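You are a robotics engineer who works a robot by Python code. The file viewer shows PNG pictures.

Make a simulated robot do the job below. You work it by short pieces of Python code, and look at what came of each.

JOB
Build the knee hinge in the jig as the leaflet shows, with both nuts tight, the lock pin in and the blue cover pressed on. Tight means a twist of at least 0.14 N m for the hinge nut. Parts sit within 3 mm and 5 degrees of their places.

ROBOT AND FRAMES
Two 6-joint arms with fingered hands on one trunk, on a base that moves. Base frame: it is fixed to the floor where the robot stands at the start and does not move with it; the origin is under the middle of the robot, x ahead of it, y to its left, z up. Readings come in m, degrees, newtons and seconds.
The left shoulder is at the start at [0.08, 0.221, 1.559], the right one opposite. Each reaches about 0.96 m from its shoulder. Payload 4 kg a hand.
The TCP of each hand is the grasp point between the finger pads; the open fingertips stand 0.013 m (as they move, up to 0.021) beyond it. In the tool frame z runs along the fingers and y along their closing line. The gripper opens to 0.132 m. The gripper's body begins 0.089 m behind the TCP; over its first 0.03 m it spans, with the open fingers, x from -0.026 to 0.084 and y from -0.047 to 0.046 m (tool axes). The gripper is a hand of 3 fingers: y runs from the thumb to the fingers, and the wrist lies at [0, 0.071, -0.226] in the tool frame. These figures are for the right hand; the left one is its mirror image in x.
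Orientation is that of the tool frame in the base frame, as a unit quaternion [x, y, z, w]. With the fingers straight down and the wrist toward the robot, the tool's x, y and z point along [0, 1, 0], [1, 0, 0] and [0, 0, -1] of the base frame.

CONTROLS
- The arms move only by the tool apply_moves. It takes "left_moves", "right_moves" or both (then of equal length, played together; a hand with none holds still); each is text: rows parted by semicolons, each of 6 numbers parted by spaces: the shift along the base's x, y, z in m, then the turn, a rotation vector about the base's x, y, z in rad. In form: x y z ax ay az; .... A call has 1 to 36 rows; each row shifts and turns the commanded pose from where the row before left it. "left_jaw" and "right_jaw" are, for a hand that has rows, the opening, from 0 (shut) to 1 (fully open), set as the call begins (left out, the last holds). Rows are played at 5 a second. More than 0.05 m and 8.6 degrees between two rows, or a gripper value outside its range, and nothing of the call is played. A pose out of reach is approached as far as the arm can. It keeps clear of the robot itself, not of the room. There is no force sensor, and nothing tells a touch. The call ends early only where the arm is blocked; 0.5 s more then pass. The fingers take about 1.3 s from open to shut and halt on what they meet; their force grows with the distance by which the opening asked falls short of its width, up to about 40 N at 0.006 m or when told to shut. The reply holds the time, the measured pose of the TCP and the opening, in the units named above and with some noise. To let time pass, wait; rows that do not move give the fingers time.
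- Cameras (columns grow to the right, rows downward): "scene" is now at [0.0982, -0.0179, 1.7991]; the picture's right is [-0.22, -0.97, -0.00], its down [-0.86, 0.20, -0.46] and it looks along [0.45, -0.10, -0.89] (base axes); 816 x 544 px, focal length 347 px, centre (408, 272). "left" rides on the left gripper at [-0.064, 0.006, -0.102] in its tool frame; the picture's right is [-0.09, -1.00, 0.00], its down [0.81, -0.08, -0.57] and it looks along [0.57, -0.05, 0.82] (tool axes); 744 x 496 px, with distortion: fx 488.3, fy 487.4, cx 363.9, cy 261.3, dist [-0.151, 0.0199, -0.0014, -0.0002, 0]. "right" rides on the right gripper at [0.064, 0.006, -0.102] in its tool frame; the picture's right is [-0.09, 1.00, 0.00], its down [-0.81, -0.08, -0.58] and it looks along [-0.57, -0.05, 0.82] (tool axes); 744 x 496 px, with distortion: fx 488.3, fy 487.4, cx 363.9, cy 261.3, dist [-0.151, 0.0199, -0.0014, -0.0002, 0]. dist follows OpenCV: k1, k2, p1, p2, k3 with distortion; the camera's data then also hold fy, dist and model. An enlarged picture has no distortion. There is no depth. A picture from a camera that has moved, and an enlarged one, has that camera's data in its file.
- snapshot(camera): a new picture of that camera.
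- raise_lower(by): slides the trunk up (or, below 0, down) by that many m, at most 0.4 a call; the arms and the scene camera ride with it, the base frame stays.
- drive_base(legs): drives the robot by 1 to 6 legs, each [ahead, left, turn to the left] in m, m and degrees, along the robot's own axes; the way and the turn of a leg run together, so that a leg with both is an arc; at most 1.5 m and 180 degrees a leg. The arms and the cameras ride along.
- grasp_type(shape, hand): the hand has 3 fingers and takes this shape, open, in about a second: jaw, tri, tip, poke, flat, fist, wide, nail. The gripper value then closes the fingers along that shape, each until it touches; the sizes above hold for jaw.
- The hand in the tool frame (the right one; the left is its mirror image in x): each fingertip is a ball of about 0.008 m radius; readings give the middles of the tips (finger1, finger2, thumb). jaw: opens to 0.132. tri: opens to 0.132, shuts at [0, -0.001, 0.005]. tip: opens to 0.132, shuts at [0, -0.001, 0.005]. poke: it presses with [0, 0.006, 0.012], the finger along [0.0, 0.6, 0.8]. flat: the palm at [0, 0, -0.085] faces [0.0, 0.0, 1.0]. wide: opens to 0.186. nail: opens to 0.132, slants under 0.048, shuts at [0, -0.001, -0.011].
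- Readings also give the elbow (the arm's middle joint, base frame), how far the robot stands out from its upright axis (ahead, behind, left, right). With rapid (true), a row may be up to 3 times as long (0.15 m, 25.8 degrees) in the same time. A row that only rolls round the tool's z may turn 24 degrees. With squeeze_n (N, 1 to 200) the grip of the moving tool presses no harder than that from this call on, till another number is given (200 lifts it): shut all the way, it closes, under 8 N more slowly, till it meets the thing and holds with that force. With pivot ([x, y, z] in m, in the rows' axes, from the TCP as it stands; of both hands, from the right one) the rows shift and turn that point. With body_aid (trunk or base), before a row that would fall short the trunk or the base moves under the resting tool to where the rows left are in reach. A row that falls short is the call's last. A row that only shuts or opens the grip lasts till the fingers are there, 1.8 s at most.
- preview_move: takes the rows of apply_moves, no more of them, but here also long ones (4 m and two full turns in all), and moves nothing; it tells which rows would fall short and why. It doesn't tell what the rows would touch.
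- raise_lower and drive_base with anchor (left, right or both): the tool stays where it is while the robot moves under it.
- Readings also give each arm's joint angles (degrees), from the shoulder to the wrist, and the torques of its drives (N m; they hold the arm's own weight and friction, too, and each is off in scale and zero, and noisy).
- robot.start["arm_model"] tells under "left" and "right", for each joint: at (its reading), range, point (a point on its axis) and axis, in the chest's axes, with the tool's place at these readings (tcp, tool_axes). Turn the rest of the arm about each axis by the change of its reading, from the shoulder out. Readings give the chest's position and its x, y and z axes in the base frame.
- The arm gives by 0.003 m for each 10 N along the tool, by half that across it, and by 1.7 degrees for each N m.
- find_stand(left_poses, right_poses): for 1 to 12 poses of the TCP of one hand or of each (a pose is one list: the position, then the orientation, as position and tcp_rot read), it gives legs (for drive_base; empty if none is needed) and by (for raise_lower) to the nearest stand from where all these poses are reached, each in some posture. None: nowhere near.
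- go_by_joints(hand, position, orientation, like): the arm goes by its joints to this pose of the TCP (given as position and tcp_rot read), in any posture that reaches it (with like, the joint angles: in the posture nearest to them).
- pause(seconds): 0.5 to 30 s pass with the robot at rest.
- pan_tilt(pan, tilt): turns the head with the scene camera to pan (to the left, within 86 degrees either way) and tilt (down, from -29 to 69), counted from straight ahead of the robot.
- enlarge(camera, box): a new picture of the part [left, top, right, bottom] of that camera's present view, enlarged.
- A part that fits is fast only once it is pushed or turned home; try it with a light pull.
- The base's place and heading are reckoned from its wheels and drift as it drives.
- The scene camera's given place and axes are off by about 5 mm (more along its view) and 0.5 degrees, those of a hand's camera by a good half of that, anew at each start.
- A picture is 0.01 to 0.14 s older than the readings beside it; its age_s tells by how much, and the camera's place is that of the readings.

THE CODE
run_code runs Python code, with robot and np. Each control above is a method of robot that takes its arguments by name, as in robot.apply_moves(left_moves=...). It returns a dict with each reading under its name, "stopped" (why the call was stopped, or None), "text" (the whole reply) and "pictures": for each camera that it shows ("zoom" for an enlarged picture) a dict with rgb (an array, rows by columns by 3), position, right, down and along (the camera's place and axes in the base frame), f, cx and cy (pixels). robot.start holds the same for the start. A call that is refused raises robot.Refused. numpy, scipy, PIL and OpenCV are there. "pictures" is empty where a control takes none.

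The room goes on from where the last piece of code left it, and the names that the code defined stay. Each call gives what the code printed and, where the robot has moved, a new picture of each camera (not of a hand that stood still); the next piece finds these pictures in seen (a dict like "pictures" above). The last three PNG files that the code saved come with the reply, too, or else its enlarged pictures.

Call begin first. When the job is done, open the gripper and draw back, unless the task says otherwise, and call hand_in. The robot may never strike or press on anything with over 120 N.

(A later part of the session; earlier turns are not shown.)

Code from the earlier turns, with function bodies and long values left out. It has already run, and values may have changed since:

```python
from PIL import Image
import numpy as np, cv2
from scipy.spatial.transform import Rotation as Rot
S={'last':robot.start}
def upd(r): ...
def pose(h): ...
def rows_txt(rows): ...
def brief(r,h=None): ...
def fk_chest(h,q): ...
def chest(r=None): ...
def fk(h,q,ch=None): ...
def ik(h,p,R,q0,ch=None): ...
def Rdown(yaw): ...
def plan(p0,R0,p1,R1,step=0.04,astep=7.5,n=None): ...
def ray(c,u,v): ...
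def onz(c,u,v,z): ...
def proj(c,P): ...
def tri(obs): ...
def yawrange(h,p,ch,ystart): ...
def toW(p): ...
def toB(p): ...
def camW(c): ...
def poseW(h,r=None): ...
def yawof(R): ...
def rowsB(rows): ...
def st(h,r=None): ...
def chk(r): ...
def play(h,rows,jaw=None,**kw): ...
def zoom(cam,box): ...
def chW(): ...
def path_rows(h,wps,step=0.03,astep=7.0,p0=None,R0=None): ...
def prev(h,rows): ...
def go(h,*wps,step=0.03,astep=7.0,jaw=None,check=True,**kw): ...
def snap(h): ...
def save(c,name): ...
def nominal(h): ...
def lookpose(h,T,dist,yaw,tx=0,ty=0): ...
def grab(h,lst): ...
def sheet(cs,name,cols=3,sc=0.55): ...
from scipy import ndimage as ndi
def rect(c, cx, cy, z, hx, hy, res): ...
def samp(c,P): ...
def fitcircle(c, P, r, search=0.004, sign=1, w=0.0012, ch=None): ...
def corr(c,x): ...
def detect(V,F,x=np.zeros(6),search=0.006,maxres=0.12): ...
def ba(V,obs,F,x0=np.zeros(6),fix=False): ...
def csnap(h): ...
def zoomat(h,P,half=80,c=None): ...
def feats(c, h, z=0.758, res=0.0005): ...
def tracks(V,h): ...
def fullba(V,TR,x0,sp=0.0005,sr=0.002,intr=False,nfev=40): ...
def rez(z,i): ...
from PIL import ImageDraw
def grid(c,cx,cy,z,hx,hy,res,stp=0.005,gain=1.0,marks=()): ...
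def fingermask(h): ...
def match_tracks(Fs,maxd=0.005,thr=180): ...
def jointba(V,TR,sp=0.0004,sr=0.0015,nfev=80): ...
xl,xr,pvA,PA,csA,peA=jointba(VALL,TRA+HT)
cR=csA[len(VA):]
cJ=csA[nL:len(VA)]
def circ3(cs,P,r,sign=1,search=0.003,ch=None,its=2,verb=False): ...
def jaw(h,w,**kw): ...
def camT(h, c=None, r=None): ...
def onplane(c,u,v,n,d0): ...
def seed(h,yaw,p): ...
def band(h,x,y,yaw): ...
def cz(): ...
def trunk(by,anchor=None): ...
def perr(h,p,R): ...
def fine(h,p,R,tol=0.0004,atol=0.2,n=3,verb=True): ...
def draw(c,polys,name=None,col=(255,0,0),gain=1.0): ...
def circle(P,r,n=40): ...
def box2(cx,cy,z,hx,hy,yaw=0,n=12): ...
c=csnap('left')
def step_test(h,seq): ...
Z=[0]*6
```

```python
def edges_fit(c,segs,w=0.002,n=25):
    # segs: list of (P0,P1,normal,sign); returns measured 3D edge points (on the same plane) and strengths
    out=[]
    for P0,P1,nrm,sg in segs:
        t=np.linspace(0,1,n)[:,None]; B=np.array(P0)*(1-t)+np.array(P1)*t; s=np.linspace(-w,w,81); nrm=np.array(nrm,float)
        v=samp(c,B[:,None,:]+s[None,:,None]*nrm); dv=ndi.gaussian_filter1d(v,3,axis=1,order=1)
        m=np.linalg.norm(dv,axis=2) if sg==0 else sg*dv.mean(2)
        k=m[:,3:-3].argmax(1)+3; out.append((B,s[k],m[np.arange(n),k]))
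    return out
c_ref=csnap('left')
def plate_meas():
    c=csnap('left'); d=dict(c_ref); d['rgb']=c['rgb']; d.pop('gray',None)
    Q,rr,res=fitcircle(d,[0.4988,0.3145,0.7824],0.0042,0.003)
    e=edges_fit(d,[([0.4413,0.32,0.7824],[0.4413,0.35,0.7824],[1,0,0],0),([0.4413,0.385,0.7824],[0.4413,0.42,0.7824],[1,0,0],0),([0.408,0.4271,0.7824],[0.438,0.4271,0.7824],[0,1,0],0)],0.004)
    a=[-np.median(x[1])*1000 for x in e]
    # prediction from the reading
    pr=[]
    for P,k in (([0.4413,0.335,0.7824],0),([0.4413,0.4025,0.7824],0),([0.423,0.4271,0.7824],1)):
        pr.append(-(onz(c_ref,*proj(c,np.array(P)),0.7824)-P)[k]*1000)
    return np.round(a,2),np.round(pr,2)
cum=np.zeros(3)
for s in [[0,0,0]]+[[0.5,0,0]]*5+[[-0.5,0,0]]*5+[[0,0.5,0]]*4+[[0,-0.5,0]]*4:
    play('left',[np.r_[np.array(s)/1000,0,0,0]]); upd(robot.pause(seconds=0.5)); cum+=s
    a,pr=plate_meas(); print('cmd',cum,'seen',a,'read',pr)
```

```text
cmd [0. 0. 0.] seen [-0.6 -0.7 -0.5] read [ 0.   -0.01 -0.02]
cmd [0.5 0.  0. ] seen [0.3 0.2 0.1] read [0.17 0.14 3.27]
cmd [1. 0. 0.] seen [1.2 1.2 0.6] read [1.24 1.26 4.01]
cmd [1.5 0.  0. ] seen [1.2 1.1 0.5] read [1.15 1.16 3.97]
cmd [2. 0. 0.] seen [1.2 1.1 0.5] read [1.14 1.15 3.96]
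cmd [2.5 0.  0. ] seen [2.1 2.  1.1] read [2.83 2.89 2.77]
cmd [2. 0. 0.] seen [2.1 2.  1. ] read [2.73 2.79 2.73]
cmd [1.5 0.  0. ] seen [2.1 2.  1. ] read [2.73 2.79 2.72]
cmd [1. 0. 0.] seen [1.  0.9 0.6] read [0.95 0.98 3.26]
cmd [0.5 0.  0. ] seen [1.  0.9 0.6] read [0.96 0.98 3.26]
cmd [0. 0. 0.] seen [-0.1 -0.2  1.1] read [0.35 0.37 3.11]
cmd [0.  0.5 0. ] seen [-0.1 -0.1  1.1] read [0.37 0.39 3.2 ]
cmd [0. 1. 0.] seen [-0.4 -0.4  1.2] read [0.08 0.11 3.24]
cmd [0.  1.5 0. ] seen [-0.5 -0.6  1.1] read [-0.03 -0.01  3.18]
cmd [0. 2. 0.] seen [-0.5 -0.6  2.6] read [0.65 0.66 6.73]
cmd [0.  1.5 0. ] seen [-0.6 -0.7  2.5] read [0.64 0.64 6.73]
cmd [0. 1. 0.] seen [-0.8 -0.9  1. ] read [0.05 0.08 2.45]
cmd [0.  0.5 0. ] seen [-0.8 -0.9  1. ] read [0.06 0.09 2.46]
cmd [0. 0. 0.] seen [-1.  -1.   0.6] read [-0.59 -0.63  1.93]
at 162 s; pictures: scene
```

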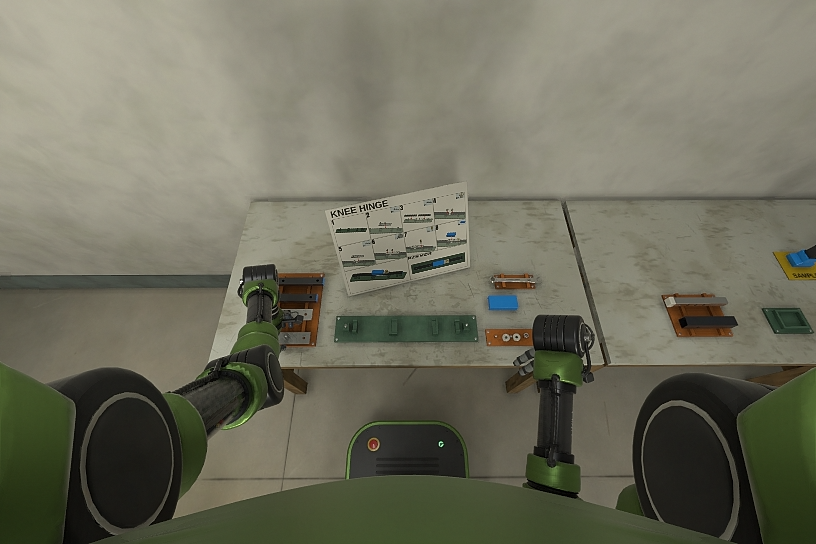

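```python
def model_pts(polys):
    P=[];T=[]
    for pl in polys:
        pl=np.array(pl,float); m=(pl[1:]+pl[:-1])/2; t=pl[1:]-pl[:-1]; n=np.linalg.norm(t,axis=1); k=n>1e-6
        P.append(m[k]); T.append(t[k]/n[k,None])
    return np.vstack(P),np.vstack(T)
def line(a,b,n=15): 
    t=np.linspace(0,1,n)[:,None]; return np.array(a,float)*(1-t)+np.array(b,float)*t
def fit_model(c,polys,ctr,sig=(2,2,1,0.4,0.4,1),ws=(10,5,3,2),mask=None,minG=1.5):
    # finds the shift (m) and turn (rad, about ctr) of a wire model that fits the picture's edges; sig = priors in mm, deg
    P,T=model_pts(polys); ctr=np.array(ctr,float); img=np.asarray(c['rgb']).astype(np.float32); H,W=img.shape[:2]; sc_=max(1,c['f']/488.3)
    sg=np.r_[np.array(sig[:3])/1000,np.radians(sig[3:])]; x=np.zeros(6)
    def tf(x,Q): return (Q-ctr)@Rot.from_rotvec(x[3:]).as_matrix().T+ctr+x[:3]
    for w in ws:
        w=w*sc_; uv=proj(c,tf(x,P)); t=proj(c,tf(x,P+T*1e-4))-uv; t/=np.linalg.norm(t,axis=1,keepdims=True); nr=np.c_[-t[:,1],t[:,0]]
        ok=(uv[:,0]>4)&(uv[:,0]<W-5)&(uv[:,1]>4)&(uv[:,1]<H-5)
        if mask is not None: ok&=mask[np.clip(uv[:,1],0,H-1).astype(int),np.clip(uv[:,0],0,W-1).astype(int)]>0
        s=np.arange(-w-2,w+2.01,0.25); v=0
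        for o in (-1.5,0,1.5):
            Q=uv[:,None,:]+s[None,:,None]*nr[:,None,:]+o*t[:,None,:]
            v=v+np.stack([ndi.map_coordinates(img[...,k],[Q[...,1],Q[...,0]],order=1,mode='nearest') for k in range(3)],-1)/3
        g=np.linalg.norm(ndi.gaussian_filter1d(v,3,axis=1,order=1),axis=2)*4
        gg=g*np.exp(-0.5*(s/(w*1.0))**2); k=gg[:,8:-8].argmax(1)+8; G=g[np.arange(len(k)),k]; ok&=G>minG
        tgt=uv+s[k][:,None]*nr
        f=lambda z:np.r_[((proj(c,tf(z*sg,P[ok]))-tgt[ok])*nr[ok]).sum(1)/(0.6*sc_**0.5),z]
        def rho(zz):
            r=np.empty((3,len(zz))); a=1+zz; r[0]=np.log(a); r[1]=1/a; r[2]=-1/a**2; r[0,-6:]=zz[-6:]; r[1,-6:]=1; r[2,-6:]=0; return r
        z=x/sg
        for it in range(12):
            r0=f(z); J=np.stack([(f(z+1e-3*e)-r0)/1e-3 for e in np.eye(6)],1); ww=1/(1+(r0/max(1.0,w/sc_*0.7**it))**2); ww[:-6]*=0.3; ww[-6:]=1
            z=z-np.linalg.solve(J.T@(J*ww[:,None]),J.T@(ww*r0))
        x=z*sg
    r0=f(z)[:-6]; info=dict(n=int(ok.sum()),inl=float((abs(r0)<1.5).mean().round(2)),sd=(np.sqrt(np.diag(np.linalg.inv(J.T@(J*ww[:,None]))))*np.array(sig)).round(2))
    return x,[tf(x,np.array(pl,float)) for pl in polys],info
def show6(x): return 'mm %s deg %s'%((x[:3]*1000).round(2),np.degrees(x[3:]).round(2))
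SP0=[box2(0.4233,0.3596,0.7824,0.018,0.0675),circle([0.4231,0.3101,0.7824],0.0042,16),circle([0.4988,0.3145,0.7824],0.0042,16),line([0.4808,0.30,0.7824],[0.4808,0.345,0.7824]),line([0.5168,0.30,0.7824],[0.5168,0.345,0.7824])]
def where_tcp(h,polys,ctr,**kw):
    r=upd(robot.pause(seconds=0.5)); c=csnap(h); x,pl,info=fit_model(c,polys,ctr,**kw); p,R=poseW(h)
    Rx=Rot.from_rotvec(x[3:]).as_matrix(); pt=Rx.T@(p-ctr-x[:3])+ctr; Rt=Rx.T@R
    print('read',p,'seen',pt,'yaw %.2f'%yawof(Rt),'z',Rt[:,2].round(3),info); return pt,Rt,c,pl
ctr=np.array([0.4233,0.3596,0.7824])
for by in (0,-0.005,-0.005):
    if by: trunk(by)
    pt,Rt,c,pl=where_tcp('left',SP0,ctr,sig=(1,1,1,0.15,0.15,0.2))
draw(c,pl,'a.png');
```

```text
read [0.4251 0.3588 0.8048] seen [0.4246 0.3605 0.8055] yaw -0.14 z [ 0.     0.003 -1.   ] {'n': 65, 'inl': 1.0, 'sd': array([0.06, 0.11, 0.17, 0.11, 0.12, 0.08])}
read [0.424  0.3596 0.7974] seen [0.4234 0.3599 0.797 ] yaw -0.11 z [ 0.     0.002 -1.   ] {'n': 68, 'inl': 0.97, 'sd': array([0.06, 0.11, 0.16, 0.11, 0.12, 0.08])}
read [0.4241 0.3609 0.7952] seen [0.4241 0.3613 0.7955] yaw -0.12 z [ 0.     0.003 -1.   ] {'n': 68, 'inl': 0.94, 'sd': array([0.06, 0.1 , 0.15, 0.11, 0.12, 0.07])}
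at 165 s; pictures: scene, right, left, a.png
```

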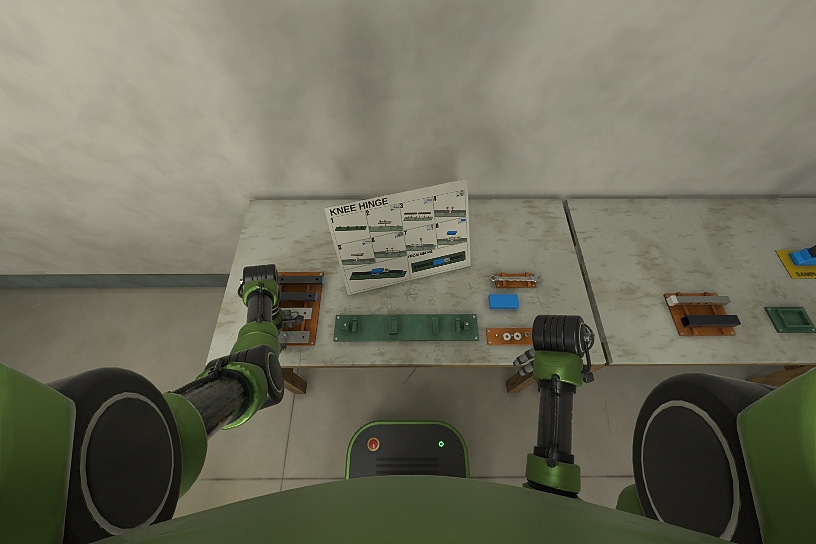

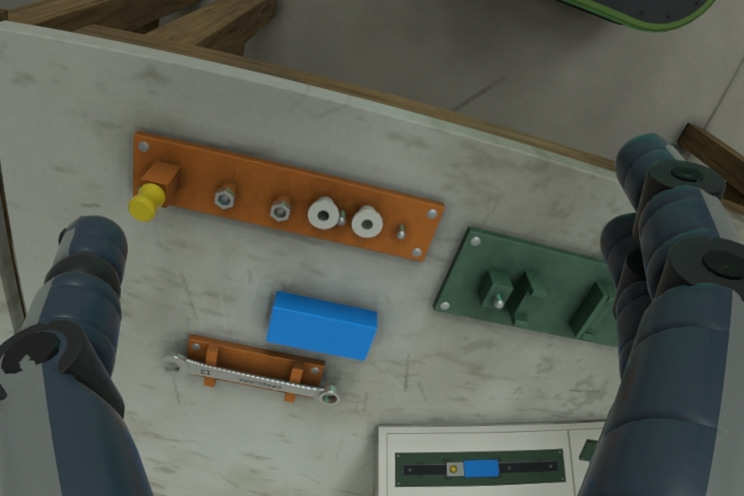

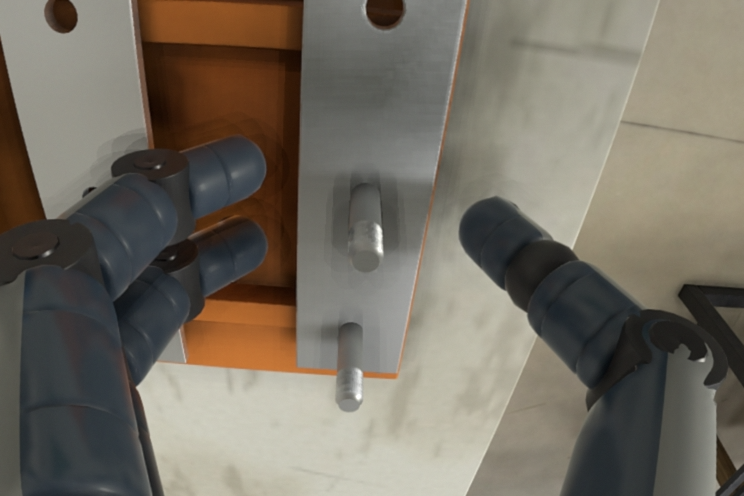

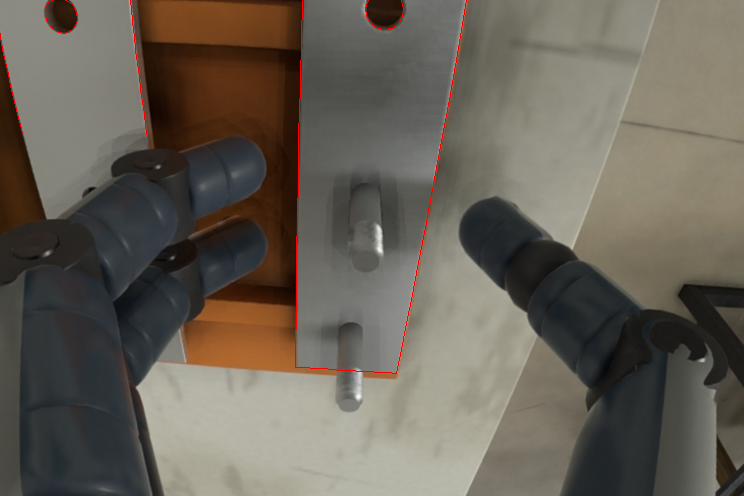

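```python
def rel(h,d,rv=(0,0,0),n=None,step=0.004,**kw):
    d=np.array(d,float); rv=np.radians(np.array(rv,float)); k=n or max(1,int(np.ceil(np.linalg.norm(d)/step)),int(np.ceil(np.linalg.norm(rv)/0.1)))
    return play(h,[np.r_[d,rv]/k]*k,**kw)
rel('left',np.array([0.4238,0.361,0.785])-pt)
pt,Rt,c,pl=where_tcp('left',SP0,ctr,sig=(1,1,1,0.15,0.15,0.2))
if abs(pt[2]-0.785)<0.001:
    r=jaw('left',0.040,squeeze_n=8); r=jaw('left',0,squeeze_n=8); print(r['left_width'],r['left_fingertips'])
    r=jaw('left',0,squeeze_n=25); print(r['left_width'],r['left_fingertips'])
    pt,Rt,c,pl=where_tcp('left',SP0[:2],ctr,sig=(1,1,1,0.5,2,0.5)); draw(c,pl,'a.png')
```

```text
read [0.4243 0.3586 0.7844] seen [0.4247 0.3595 0.7855] yaw -0.12 z [ 0.002 -0.001 -1.   ] {'n': 69, 'inl': 0.86, 'sd': array([0.06, 0.1 , 0.15, 0.1 , 0.13, 0.07])}
0.0317 [[-0.0123, 0.0247, 0.0051], [0.0125, 0.0232, 0.0051], [-0.0001, -0.024, 0.0036]]
0.0318 [[-0.0123, 0.0247, 0.0051], [0.0125, 0.0232, 0.0051], [-0.0003, -0.023, 0.0021]]
read [0.4243 0.3588 0.7839] seen [0.4235 0.3596 0.7848] yaw -0.32 z [ 0.003 -0.001 -1.   ] {'n': 43, 'inl': 0.88, 'sd': array([0.07, 0.14, 0.3 , 0.22, 0.72, 0.09])}
at 170 s; pictures: scene, left, a.png
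```

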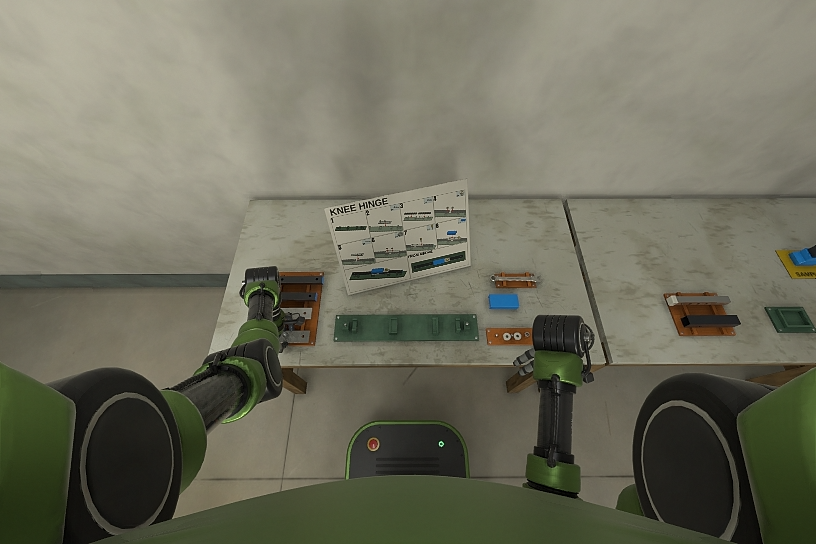

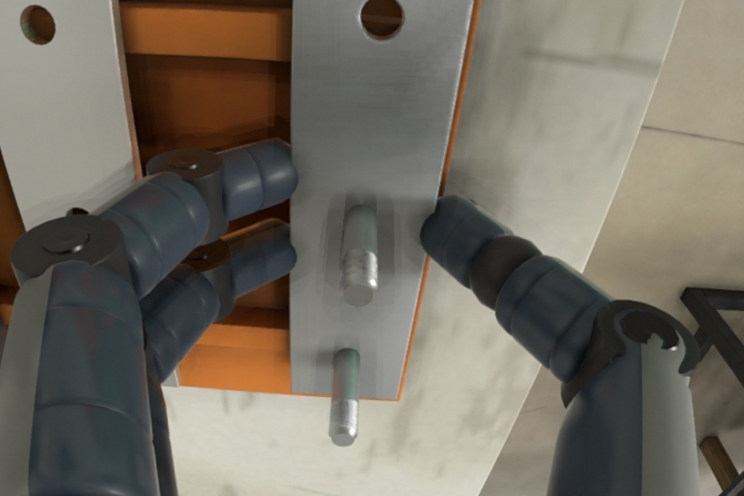

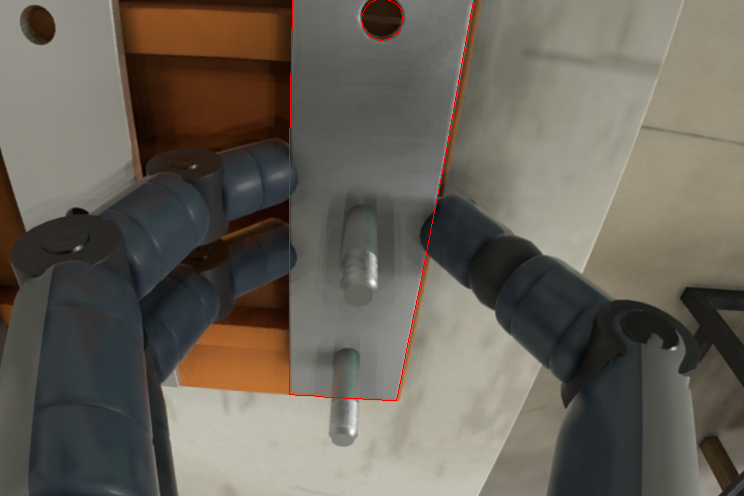

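```python
def studplate(cx,cy,z,yaw=0,studs=True,H=0.034):
    # centre of the top face; studs toward +Y
    Rz=Rot.from_euler('z',yaw,degrees=True).as_matrix(); o=np.array([cx,cy,z])
    pl=[box2(0,0,0,0.018,0.0675,n=25),circle([0,-0.0495,0],0.0042,20)]
    if studs: pl+=[circle([0,0.0475,H],0.0028,14),circle([0,-0.0025,H],0.0028,14)]
    return [p@Rz.T+o for p in pl]
# stud height from the survey views
for y in (0.4071,0.3571):
    print(circ3([csA[i] for i in (5,6,7,8,9,2,3)],[0.4234,y,0.8165],0.0028,-1,0.002))
rel('left',[0,0,0.010]); r=upd(robot.pause(seconds=0.5)); print(r['left_width'],r['left_fingertips'])
p,R=poseW('left'); c=csnap('left')
ctr=p+[0,0,-0.0024]
x,pl,info=fit_model(c,studplate(*ctr,studs=False),ctr,sig=(1,1,1,5,3,1)); print(show6(x),info); draw(c,pl,'a.png');
```

```text
(array([0.4237, 0.407 , 0.8131]), 0.00289, [0.07, 0.05, 0.3, 0.21, 0.11, 0.12, 0.08])
(array([0.4233, 0.357 , 0.8128]), 0.00292, [0.29, 0.31, 0.08, 0.09, 0.05, 0.06])
0.0315 [[-0.0123, 0.0247, 0.0051], [0.0125, 0.0232, 0.0051], [-0.0003, -0.023, 0.0021]]
mm [-0.32 -1.12  0.35] deg [-0.04  1.15  0.07] {'n': 76, 'inl': 0.84, 'sd': array([0.05, 0.12, 0.25, 0.19, 0.51, 0.07])}
at 171 s; pictures: scene, left, a.png
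```

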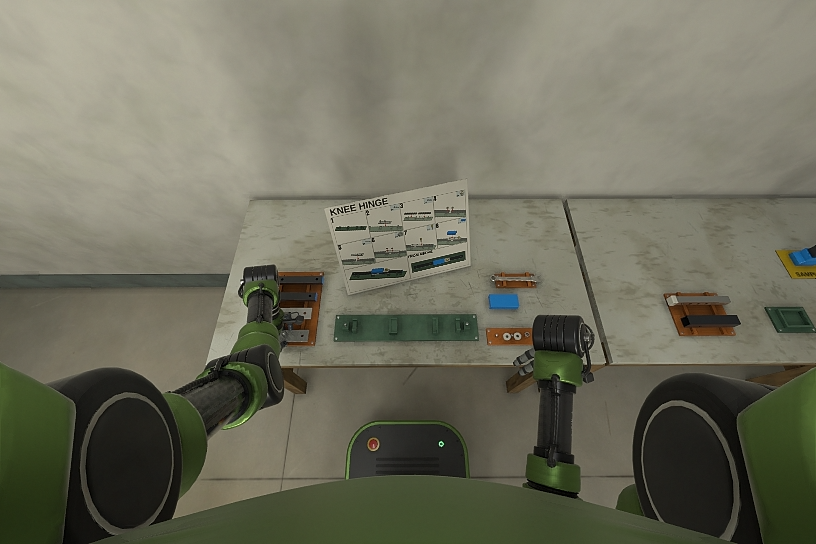

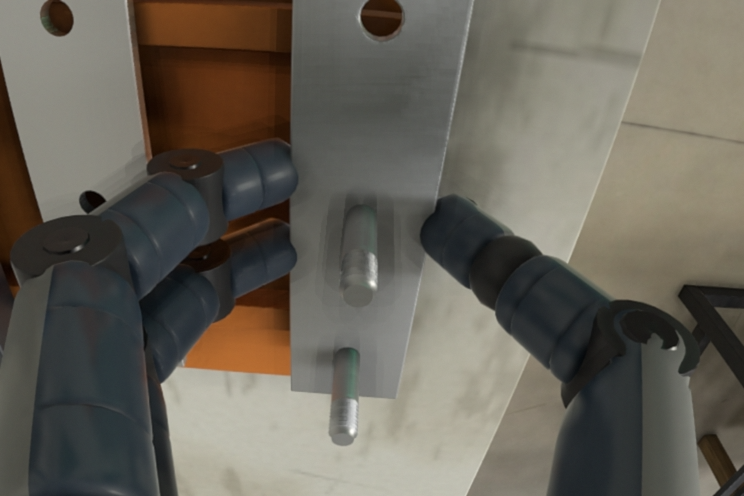

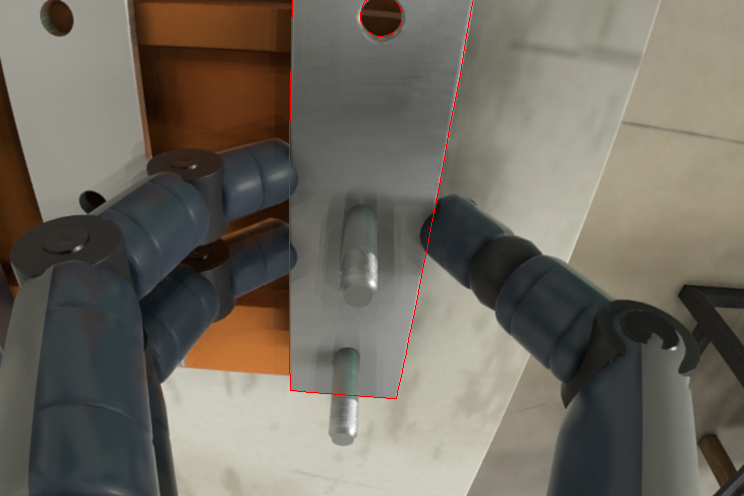

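```python
rel('left',[0,0,0.033],step=0.008); st('left'); print(cz())
go('left',([0.44,0.22,0.828],0),([0.4559,-0.02,0.828],0),step=0.02); st('left'); print(S['last']['left_fingertips'])
```

```text
left p [0.4245 0.3582 0.828 ] yaw -0.2 z [ 0.001  0.002 -1.   ] w 0.0315 q [18.7, 12.4, 0.0, 60.5, -12.8, -110.7, -19.1] t 173.0
1.5485
left p [ 0.4552 -0.0202  0.8268] yaw -0.2 z [ 0.001 -0.006 -1.   ] w 0.0315 q [-28.2, 28.4, 0.0, 35.5, 18.0, -99.7, 25.5] t 177.6
[[-0.0123, 0.0247, 0.0051], [0.0125, 0.0232, 0.0051], [-0.0003, -0.023, 0.0021]]
at 178 s; pictures: scene, left
```

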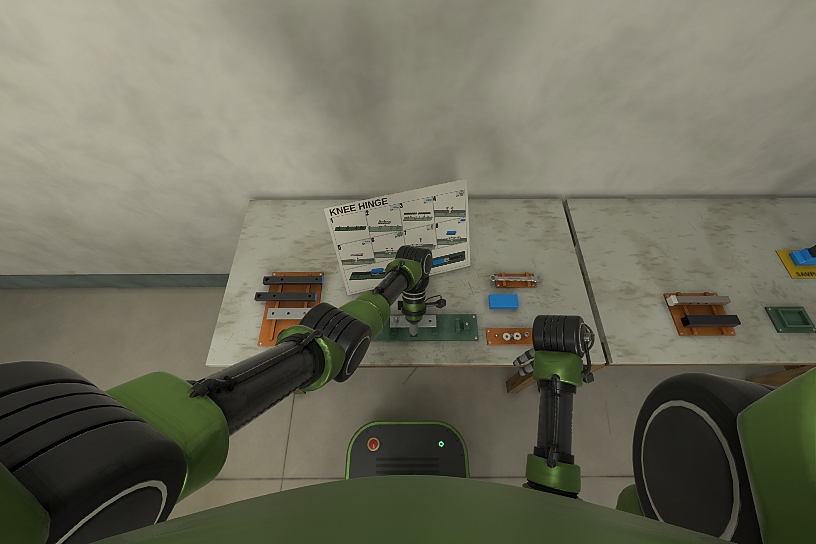

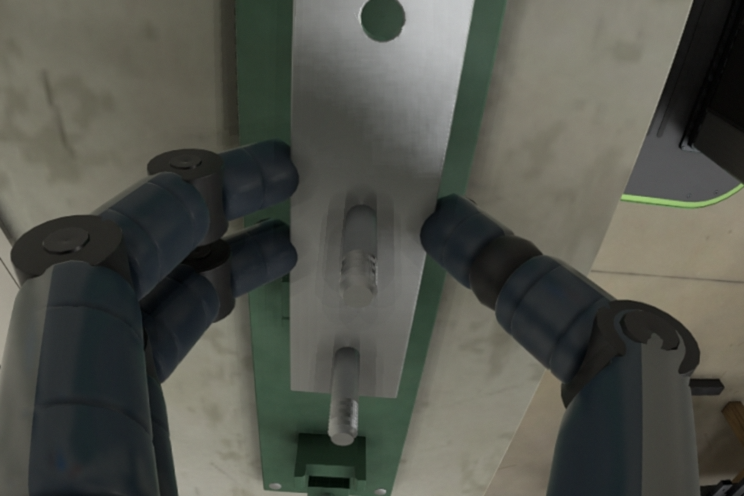

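```python
trunk(-0.045,'left'); st('left'); st('right'); print(cz())
go('right',([0.34,-0.14,0.85],115)); st('right')
rel('left',[0,0,-0.025]); st('left')
```

```text
left p [ 0.4541 -0.0184  0.8268] yaw -0.2 z [-0.001 -0.004 -1.   ] w 0.0316 q [-28.1, 22.9, 0.0, 52.7, 19.1, -110.9, 29.2] t 179.2
right p [ 0.3097 -0.331   0.9367] yaw 110.0 z [ 0.  0. -1.] w 0.1318 q [11.6, -26.8, 0.0, 124.6, -34.2, -76.5, -119.9] t 179.2
1.5056
right p [ 0.3404 -0.1393  0.8487] yaw 114.7 z [-0.002 -0.001 -1.   ] w 0.1318 q [-32.5, -16.0, 0.0, 102.5, -39.6, -92.2, -81.9] t 181.3
left p [ 0.4554 -0.0185  0.8012] yaw -0.2 z [-0.001 -0.004 -1.   ] w 0.0316 q [-28.1, 25.5, 0.0, 44.0, 18.4, -105.0, 27.1] t 183.3
at 183 s; pictures: scene, right, left
```

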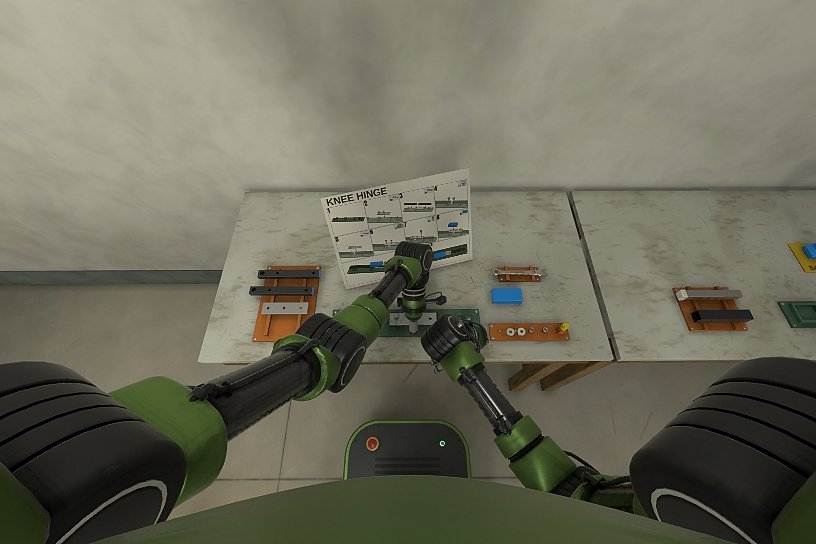

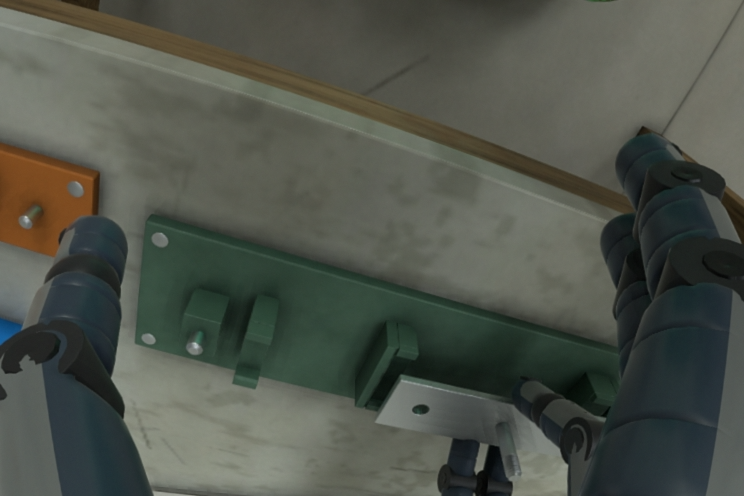

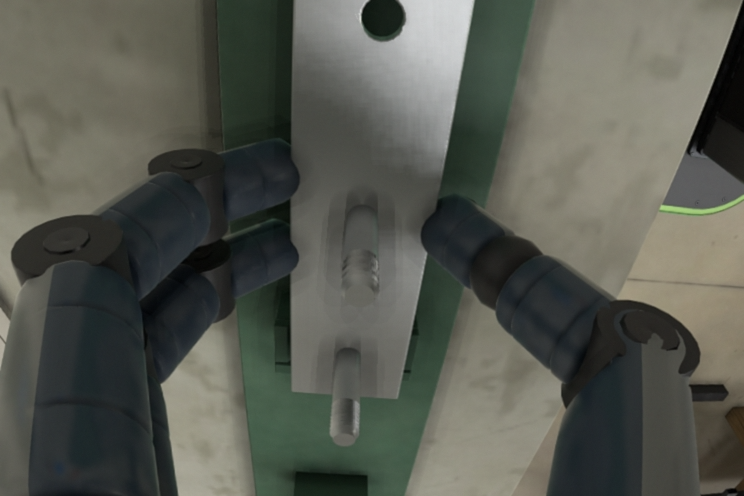

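```python
JV=cJ+cR[8:]
for P0 in ([0.4223,0.2135,0.7685],[0.4908,0.2135,0.7685],[0.4215,-0.211,0.7685],[0.490,-0.211,0.7685]):
    try: print(circ3(JV,P0,0.0037,-1,0.002,[0.5,0,0.5]))
    except Exception as e: print(e)
for P0,P1,nr in (([0.4147,-0.06,0.768],[0.4147,0.02,0.768],[1,0,0]),([0.4972,-0.06,0.768],[0.4972,0.02,0.768],[1,0,0])):
    for c in JV:
        uv=proj(c,np.array([P0,P1]))
        if (uv[:,0]>130).all() and (uv[:,0]<600).all() and (uv[:,1]>5).all() and (uv[:,1]<490).all():
            e=edges_fit(c,[(P0,P1,nr,0)],0.003)[0]; print(P0[0],'camX %.3f z %.3f'%(c['position'][0],c['position'][2]),np.round(np.median(e[1])*1000,2))
zz=zoomat('right',[0.456,-0.11,0.785],130); save(np.clip(zz['rgb']*1.6,0,255).astype(np.uint8)[::-1,::-1],'a.png')
```

```text
(array([0.4225, 0.2136, 0.7685]), 0.00375, [0.07, 0.02, 0.08])
(array([0.4906, 0.2135, 0.7683]), 0.00387, [0.1, 0.1])
(array([ 0.4218, -0.2101,  0.7682]), 0.00388, [0.14, 0.05, 0.06, 0.19, 0.22])
(array([ 0.4897, -0.2103,  0.7685]), 0.00392, [0.46, 0.2, 0.15, 0.12, 0.2])
0.4147 camX 0.512 z 0.973 0.23
0.4147 camX 0.489 z 0.988 0.3
0.4147 camX 0.557 z 0.964 0.38
0.4147 camX 0.533 z 0.973 0.23
0.4147 camX 0.459 z 0.982 -0.9
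0.4147 camX 0.430 z 0.990 -0.45
0.4147 camX 0.345 z 0.981 -0.6
0.4972 camX 0.512 z 0.973 0.08
0.4972 camX 0.489 z 0.988 0.83
0.4972 camX 0.557 z 0.964 0.3
0.4972 camX 0.533 z 0.973 2.03
0.4972 camX 0.459 z 0.982 0.0
0.4972 camX 0.365 z 0.968 0.53
0.4972 camX 0.430 z 0.990 0.83
0.4972 camX 0.436 z 1.011 -0.15
0.4972 camX 0.345 z 0.981 0.15
at 183 s; pictures: a.png
```

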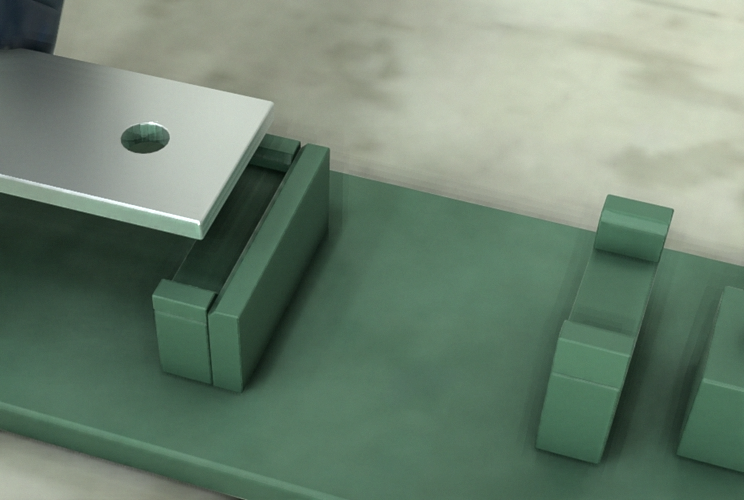

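```python
JC=np.array([0.4561,0.0016,0]); JYAW=-0.11; RJ=Rot.from_euler('z',JYAW,degrees=True).as_matrix()
def J(p): return np.array(p,float)@RJ.T+JC
def jl(a,b,n=15): return J(line(a,b,n))
def relpose(c,jm,pm,pc,sigp=(2,2,2,1.5,1.5,1),sigj=(1,1,1,0.15,0.15,0.2),name=None,gain=1.4,flip=False,jc=None,ws=(10,5,3,2)):
    # pose of a part (wire model pm, centre pc) in the true work frame, the camera being placed by the jig model jm
    pc=np.array(pc,float)
    xj,plj,ij=fit_model(c,jm,pc,sig=sigj,ws=(6,4,3,2),minG=0.8)
    Rj=Rot.from_rotvec(xj[3:]).as_matrix(); d=dict(c); d['position']=Rj.T@(c['position']-pc-xj[:3])+pc
    for k in ('right','down','along'): d[k]=Rj.T@c[k]
    xp,plp,ip=fit_model(d,pm,pc,sig=sigp,ws=ws)
    print('jig',show6(xj),ij); print('part at',(pc+xp[:3]).round(4),'deg',np.degrees(xp[3:]).round(2),ip)
    im=draw(d,jm,col=(255,255,0),gain=gain); e=dict(d); e['rgb']=im; im=draw(e,plp)
    if flip: im=im[::-1,::-1]
    if name: save(im,name)
    return pc+xp[:3],np.degrees(xp[3:]),d
zw=0.7873
JM_R=[jl([-0.0245,-0.0965,zw],[0.0245,-0.0965,zw]),jl([-0.0245,-0.0965,zw],[-0.0245,-0.0965,0.768],8),jl([-0.0245,-0.0805,zw],[-0.0245,-0.0805,0.768],8),
      jl([-0.0245,-0.0805,0.768],[-0.0245,-0.0965,0.768],8),jl([0.0415,-0.1,0.768],[0.0415,-0.21,0.768],20),J(circle([-0.034,-0.2118,0.7684],0.0038,14)),J(circle([0.034,-0.2118,0.7684],0.0038,14)),
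      jl([-0.0415,0.02,0.76],[-0.0415,-0.21,0.76],30)]
JM_L=[jl([0.0415,-0.08,0.768],[0.0415,-0.02,0.768]),jl([-0.0415,-0.08,0.768],[-0.0415,-0.01,0.768]),jl([0.0415,0.045,0.768],[0.0415,0.14,0.768]),jl([-0.0415,0.045,0.768],[-0.0415,0.14,0.768]),
      jl([0.0245,0.028,zw],[0.0245,0.045,zw],6),jl([-0.0245,0.028,zw],[-0.0245,0.045,zw],6)]
upd(robot.pause(seconds=0.5)); p,R=poseW('left'); pc=p+[-0.0003,-0.0005,-0.0022]
a=relpose(csnap('left'),JM_L,studplate(*pc,H=0.0305),pc,name='a.png')
b=relpose(csnap('right'),JM_R,studplate(*pc,H=0.0305)[:2],pc,name='b.png',flip=True)
print('goal',J([0,-0.0225,0.788]))
```

```text
jig mm [ 1.16 -0.   -0.47] deg [-0.01 -0.02 -0.02] {'n': 62, 'inl': 0.9, 'sd': array([0.12, 1.  , 0.19, 0.11, 0.14, 0.05])}
part at [ 0.4552 -0.0186  0.7992] deg [-0.78  0.87  0.09] {'n': 103, 'inl': 0.79, 'sd': array([0.04, 0.13, 0.16, 0.11, 0.2 , 0.07])}
jig mm [-0.62  0.14  0.68] deg [-0.    0.1  -0.15] {'n': 109, 'inl': 0.95, 'sd': array([0.3 , 0.14, 0.4 , 0.12, 0.13, 0.1 ])}
part at [ 0.4569 -0.0189  0.7982] deg [-1.34  0.09 -0.56] {'n': 107, 'inl': 0.88, 'sd': array([0.9 , 0.56, 0.76, 0.29, 0.41, 0.35])}
goal [ 0.4561 -0.0209  0.788 ]
at 184 s; pictures: scene, a.png, b.png
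```

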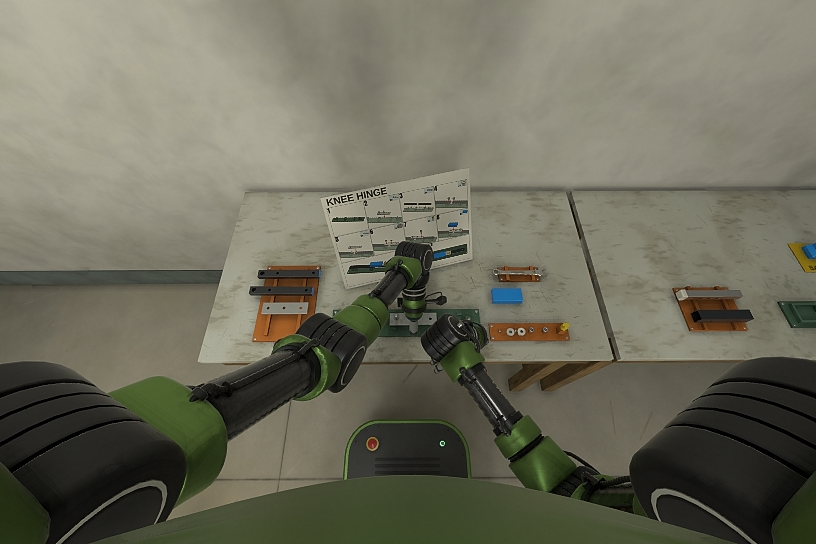

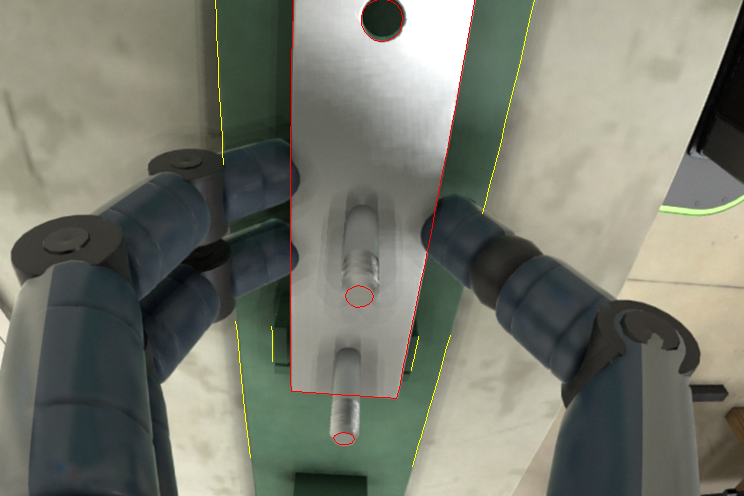

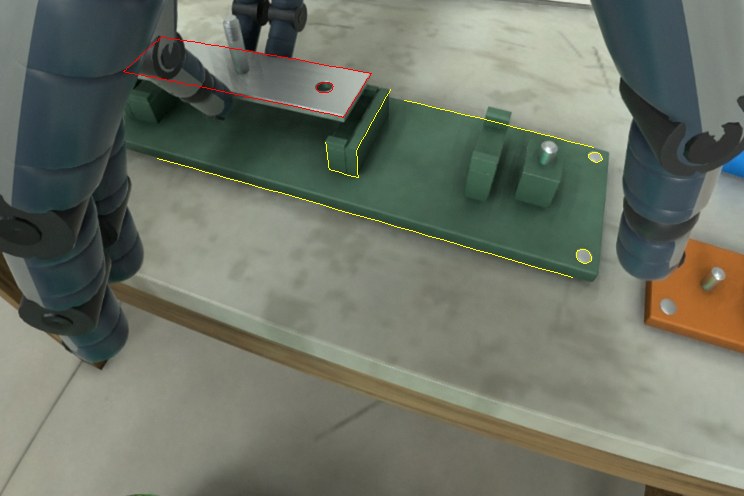

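```python
def edge_search(c,P,T,w,minG,mask=None):
    img=c.setdefault('gray',np.asarray(c['rgb']).astype(np.float32)); H,W=img.shape[:2]
    uv=proj(c,P); t=proj(c,P+T*1e-4)-uv; t/=np.linalg.norm(t,axis=1,keepdims=True); nr=np.c_[-t[:,1],t[:,0]]
    ok=(uv[:,0]>4)&(uv[:,0]<W-5)&(uv[:,1]>4)&(uv[:,1]<H-5)&((P-c['position'])@c['along']>0.5*np.linalg.norm(P-c['position'],axis=1))
    s=np.arange(-w-2,w+2.01,0.25); v=0
    for o in (-1.5,0,1.5):
        Q=uv[:,None,:]+s[None,:,None]*nr[:,None,:]+o*t[:,None,:]
        v=v+np.stack([ndi.map_coordinates(img[...,k],[Q[...,1],Q[...,0]],order=1,mode='nearest') for k in range(3)],-1)/3
    g=np.linalg.norm(ndi.gaussian_filter1d(v,3,axis=1,order=1),axis=2)*4
    gg=g*np.exp(-0.5*(s/w)**2); k=gg[:,8:-8].argmax(1)+8; ok&=g[np.arange(len(k)),k]>minG
    return ok,uv+s[k][:,None]*nr,nr
def fit_multi(views,ctr,sig=(2,2,2,1.5,1.5,1),ws=(8,5,3,2),minG=1.2):
    ctr=np.array(ctr,float); sg=np.r_[np.array(sig[:3])/1000,np.radians(sig[3:])]; z=np.zeros(6)
    def tf(x,Q): return (Q-ctr)@Rot.from_rotvec(x[3:]).as_matrix().T+ctr+x[:3]
    M=[(c,*model_pts(pl),max(1,c['f']/488.3)) for c,pl in views]
    for w in ws:
        x=z*sg; Rx=Rot.from_rotvec(x[3:]).as_matrix(); E=[edge_search(c,tf(x,P),T@Rx.T,w*k**0.7,minG) for c,P,T,k in M]
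        f=lambda z:np.concatenate([((np.atleast_2d(proj(c,tf(z*sg,P[ok])))-tg[ok])*nr[ok]).sum(1)/(0.6*k**0.5) for (c,P,T,k),(ok,tg,nr) in zip(M,E) if ok.any()]+[z])
        for it in range(10):
            r0=f(z); Jm=np.stack([(f(z+1e-3*e)-r0)/1e-3 for e in np.eye(6)],1); ww=0.3/(1+(r0/max(1.0,w*0.7**it))**2); ww[-6:]=1
            z=z-np.linalg.solve(Jm.T@(Jm*ww[:,None]),Jm.T@(ww*r0))
    x=z*sg; r0=f(z)[:-6]
    return x,(lambda pls:[tf(x,np.array(p,float)) for p in pls]),dict(n=len(r0),inl=float((abs(r0)<1.5).mean().round(2)),sd=(np.sqrt(np.diag(np.linalg.inv(Jm.T@(Jm*ww[:,None]))))*np.array(sig)).round(2))
def anchor(c,jm,pc,sig=(0.6,0.6,0.6,0.12,0.12,0.15),verb=True):
    pc=np.array(pc,float); xj,_,ij=fit_multi([(c,jm)],pc,sig=sig,ws=(6,4,3,2),minG=0.8)
    Rj=Rot.from_rotvec(xj[3:]).as_matrix(); d=dict(c); d['position']=Rj.T@(c['position']-pc-xj[:3])+pc
    for k in ('right','down','along'): d[k]=Rj.T@c[k]
    if verb: print(' cam fix',show6(xj),ij['n'],ij['inl'])
    return d
def over(c,jm,pm,gain=1.4,flip=False):
    e=dict(c); e['rgb']=draw(c,jm,col=(255,255,0),gain=gain); im=draw(e,pm); return im[::-1,::-1] if flip else im
def meas_sp(off=(-0.0003,-0.0005,-0.0022)):
    upd(robot.pause(seconds=0.5)); p,R=poseW('left'); pc=p+off; pm=studplate(*pc,H=0.0305)
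    cl=anchor(csnap('left'),JM_L,pc); cr=anchor(csnap('right'),JM_R,pc)
    x,tf,info=fit_multi([(cl,pm),(cr,pm[:2])],pc)
    print('part at',(pc+x[:3]).round(4),'deg',np.degrees(x[3:]).round(2),info,'tcp',p)
    save(np.hstack([over(cl,JM_L,tf(pm)),over(cr,JM_R,tf(pm[:2]),flip=True)]),'a.png'); return pc+x[:3],np.degrees(x[3:])
rel('left',[0.0009,-0.0014,-0.0055],[0.7,0,-0.2])
pp,aa=meas_sp()
```

```text
cam fix mm [ 0.1  -0.   -0.11] deg [-0.02 -0.    0.07] 64 0.83
 cam fix mm [-0.47  0.24  0.43] deg [-0.02  0.07 -0.13] 109 0.94
part at [ 0.4557 -0.0218  0.794 ] deg [-1.11  0.43 -0.15] {'n': 215, 'inl': 0.67, 'sd': array([0.04, 0.1 , 0.09, 0.08, 0.19, 0.06])} tcp [ 0.4563 -0.0204  0.7952]
at 185 s; pictures: scene, left, a.png
```

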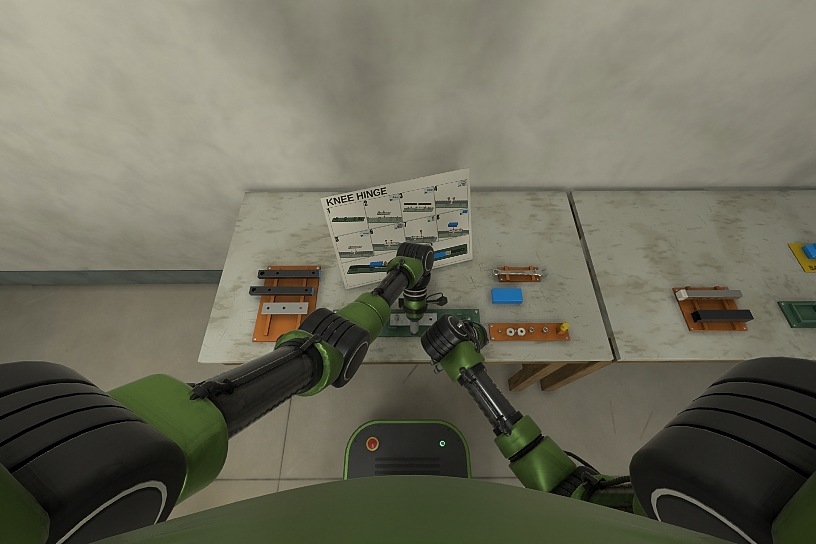

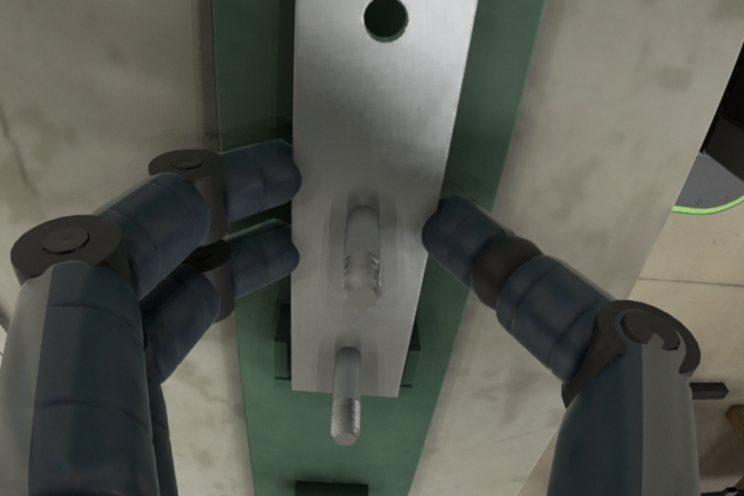

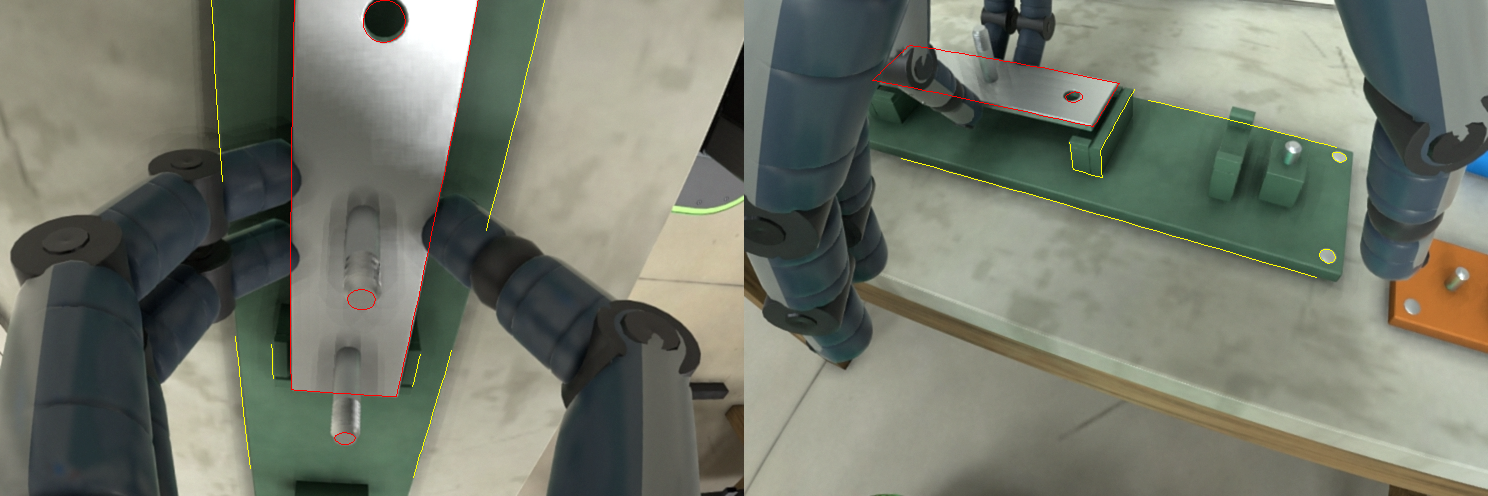

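```python
rel('left',[0.0003,0.0002,-0.0062],[0.5,0,0],n=4)
pp,aa=meas_sp()
zz=zoomat('right',[0.456,-0.08,0.785],110); save(np.clip(zz['rgb']*1.6,0,255).astype(np.uint8)[::-1,::-1],'b.png')
```

```text
cam fix mm [ 1.72 -0.    0.01] deg [-0.   -0.06  0.04] 64 0.97
 cam fix mm [-0.45  0.16  0.43] deg [-0.02  0.06 -0.13] 109 0.92
part at [ 0.4563 -0.0218  0.7878] deg [-0.34  0.34 -0.11] {'n': 213, 'inl': 0.64, 'sd': array([0.04, 0.11, 0.1 , 0.08, 0.18, 0.07])} tcp [ 0.4578 -0.0211  0.7905]
at 187 s; pictures: scene, left, a.png, b.png
```

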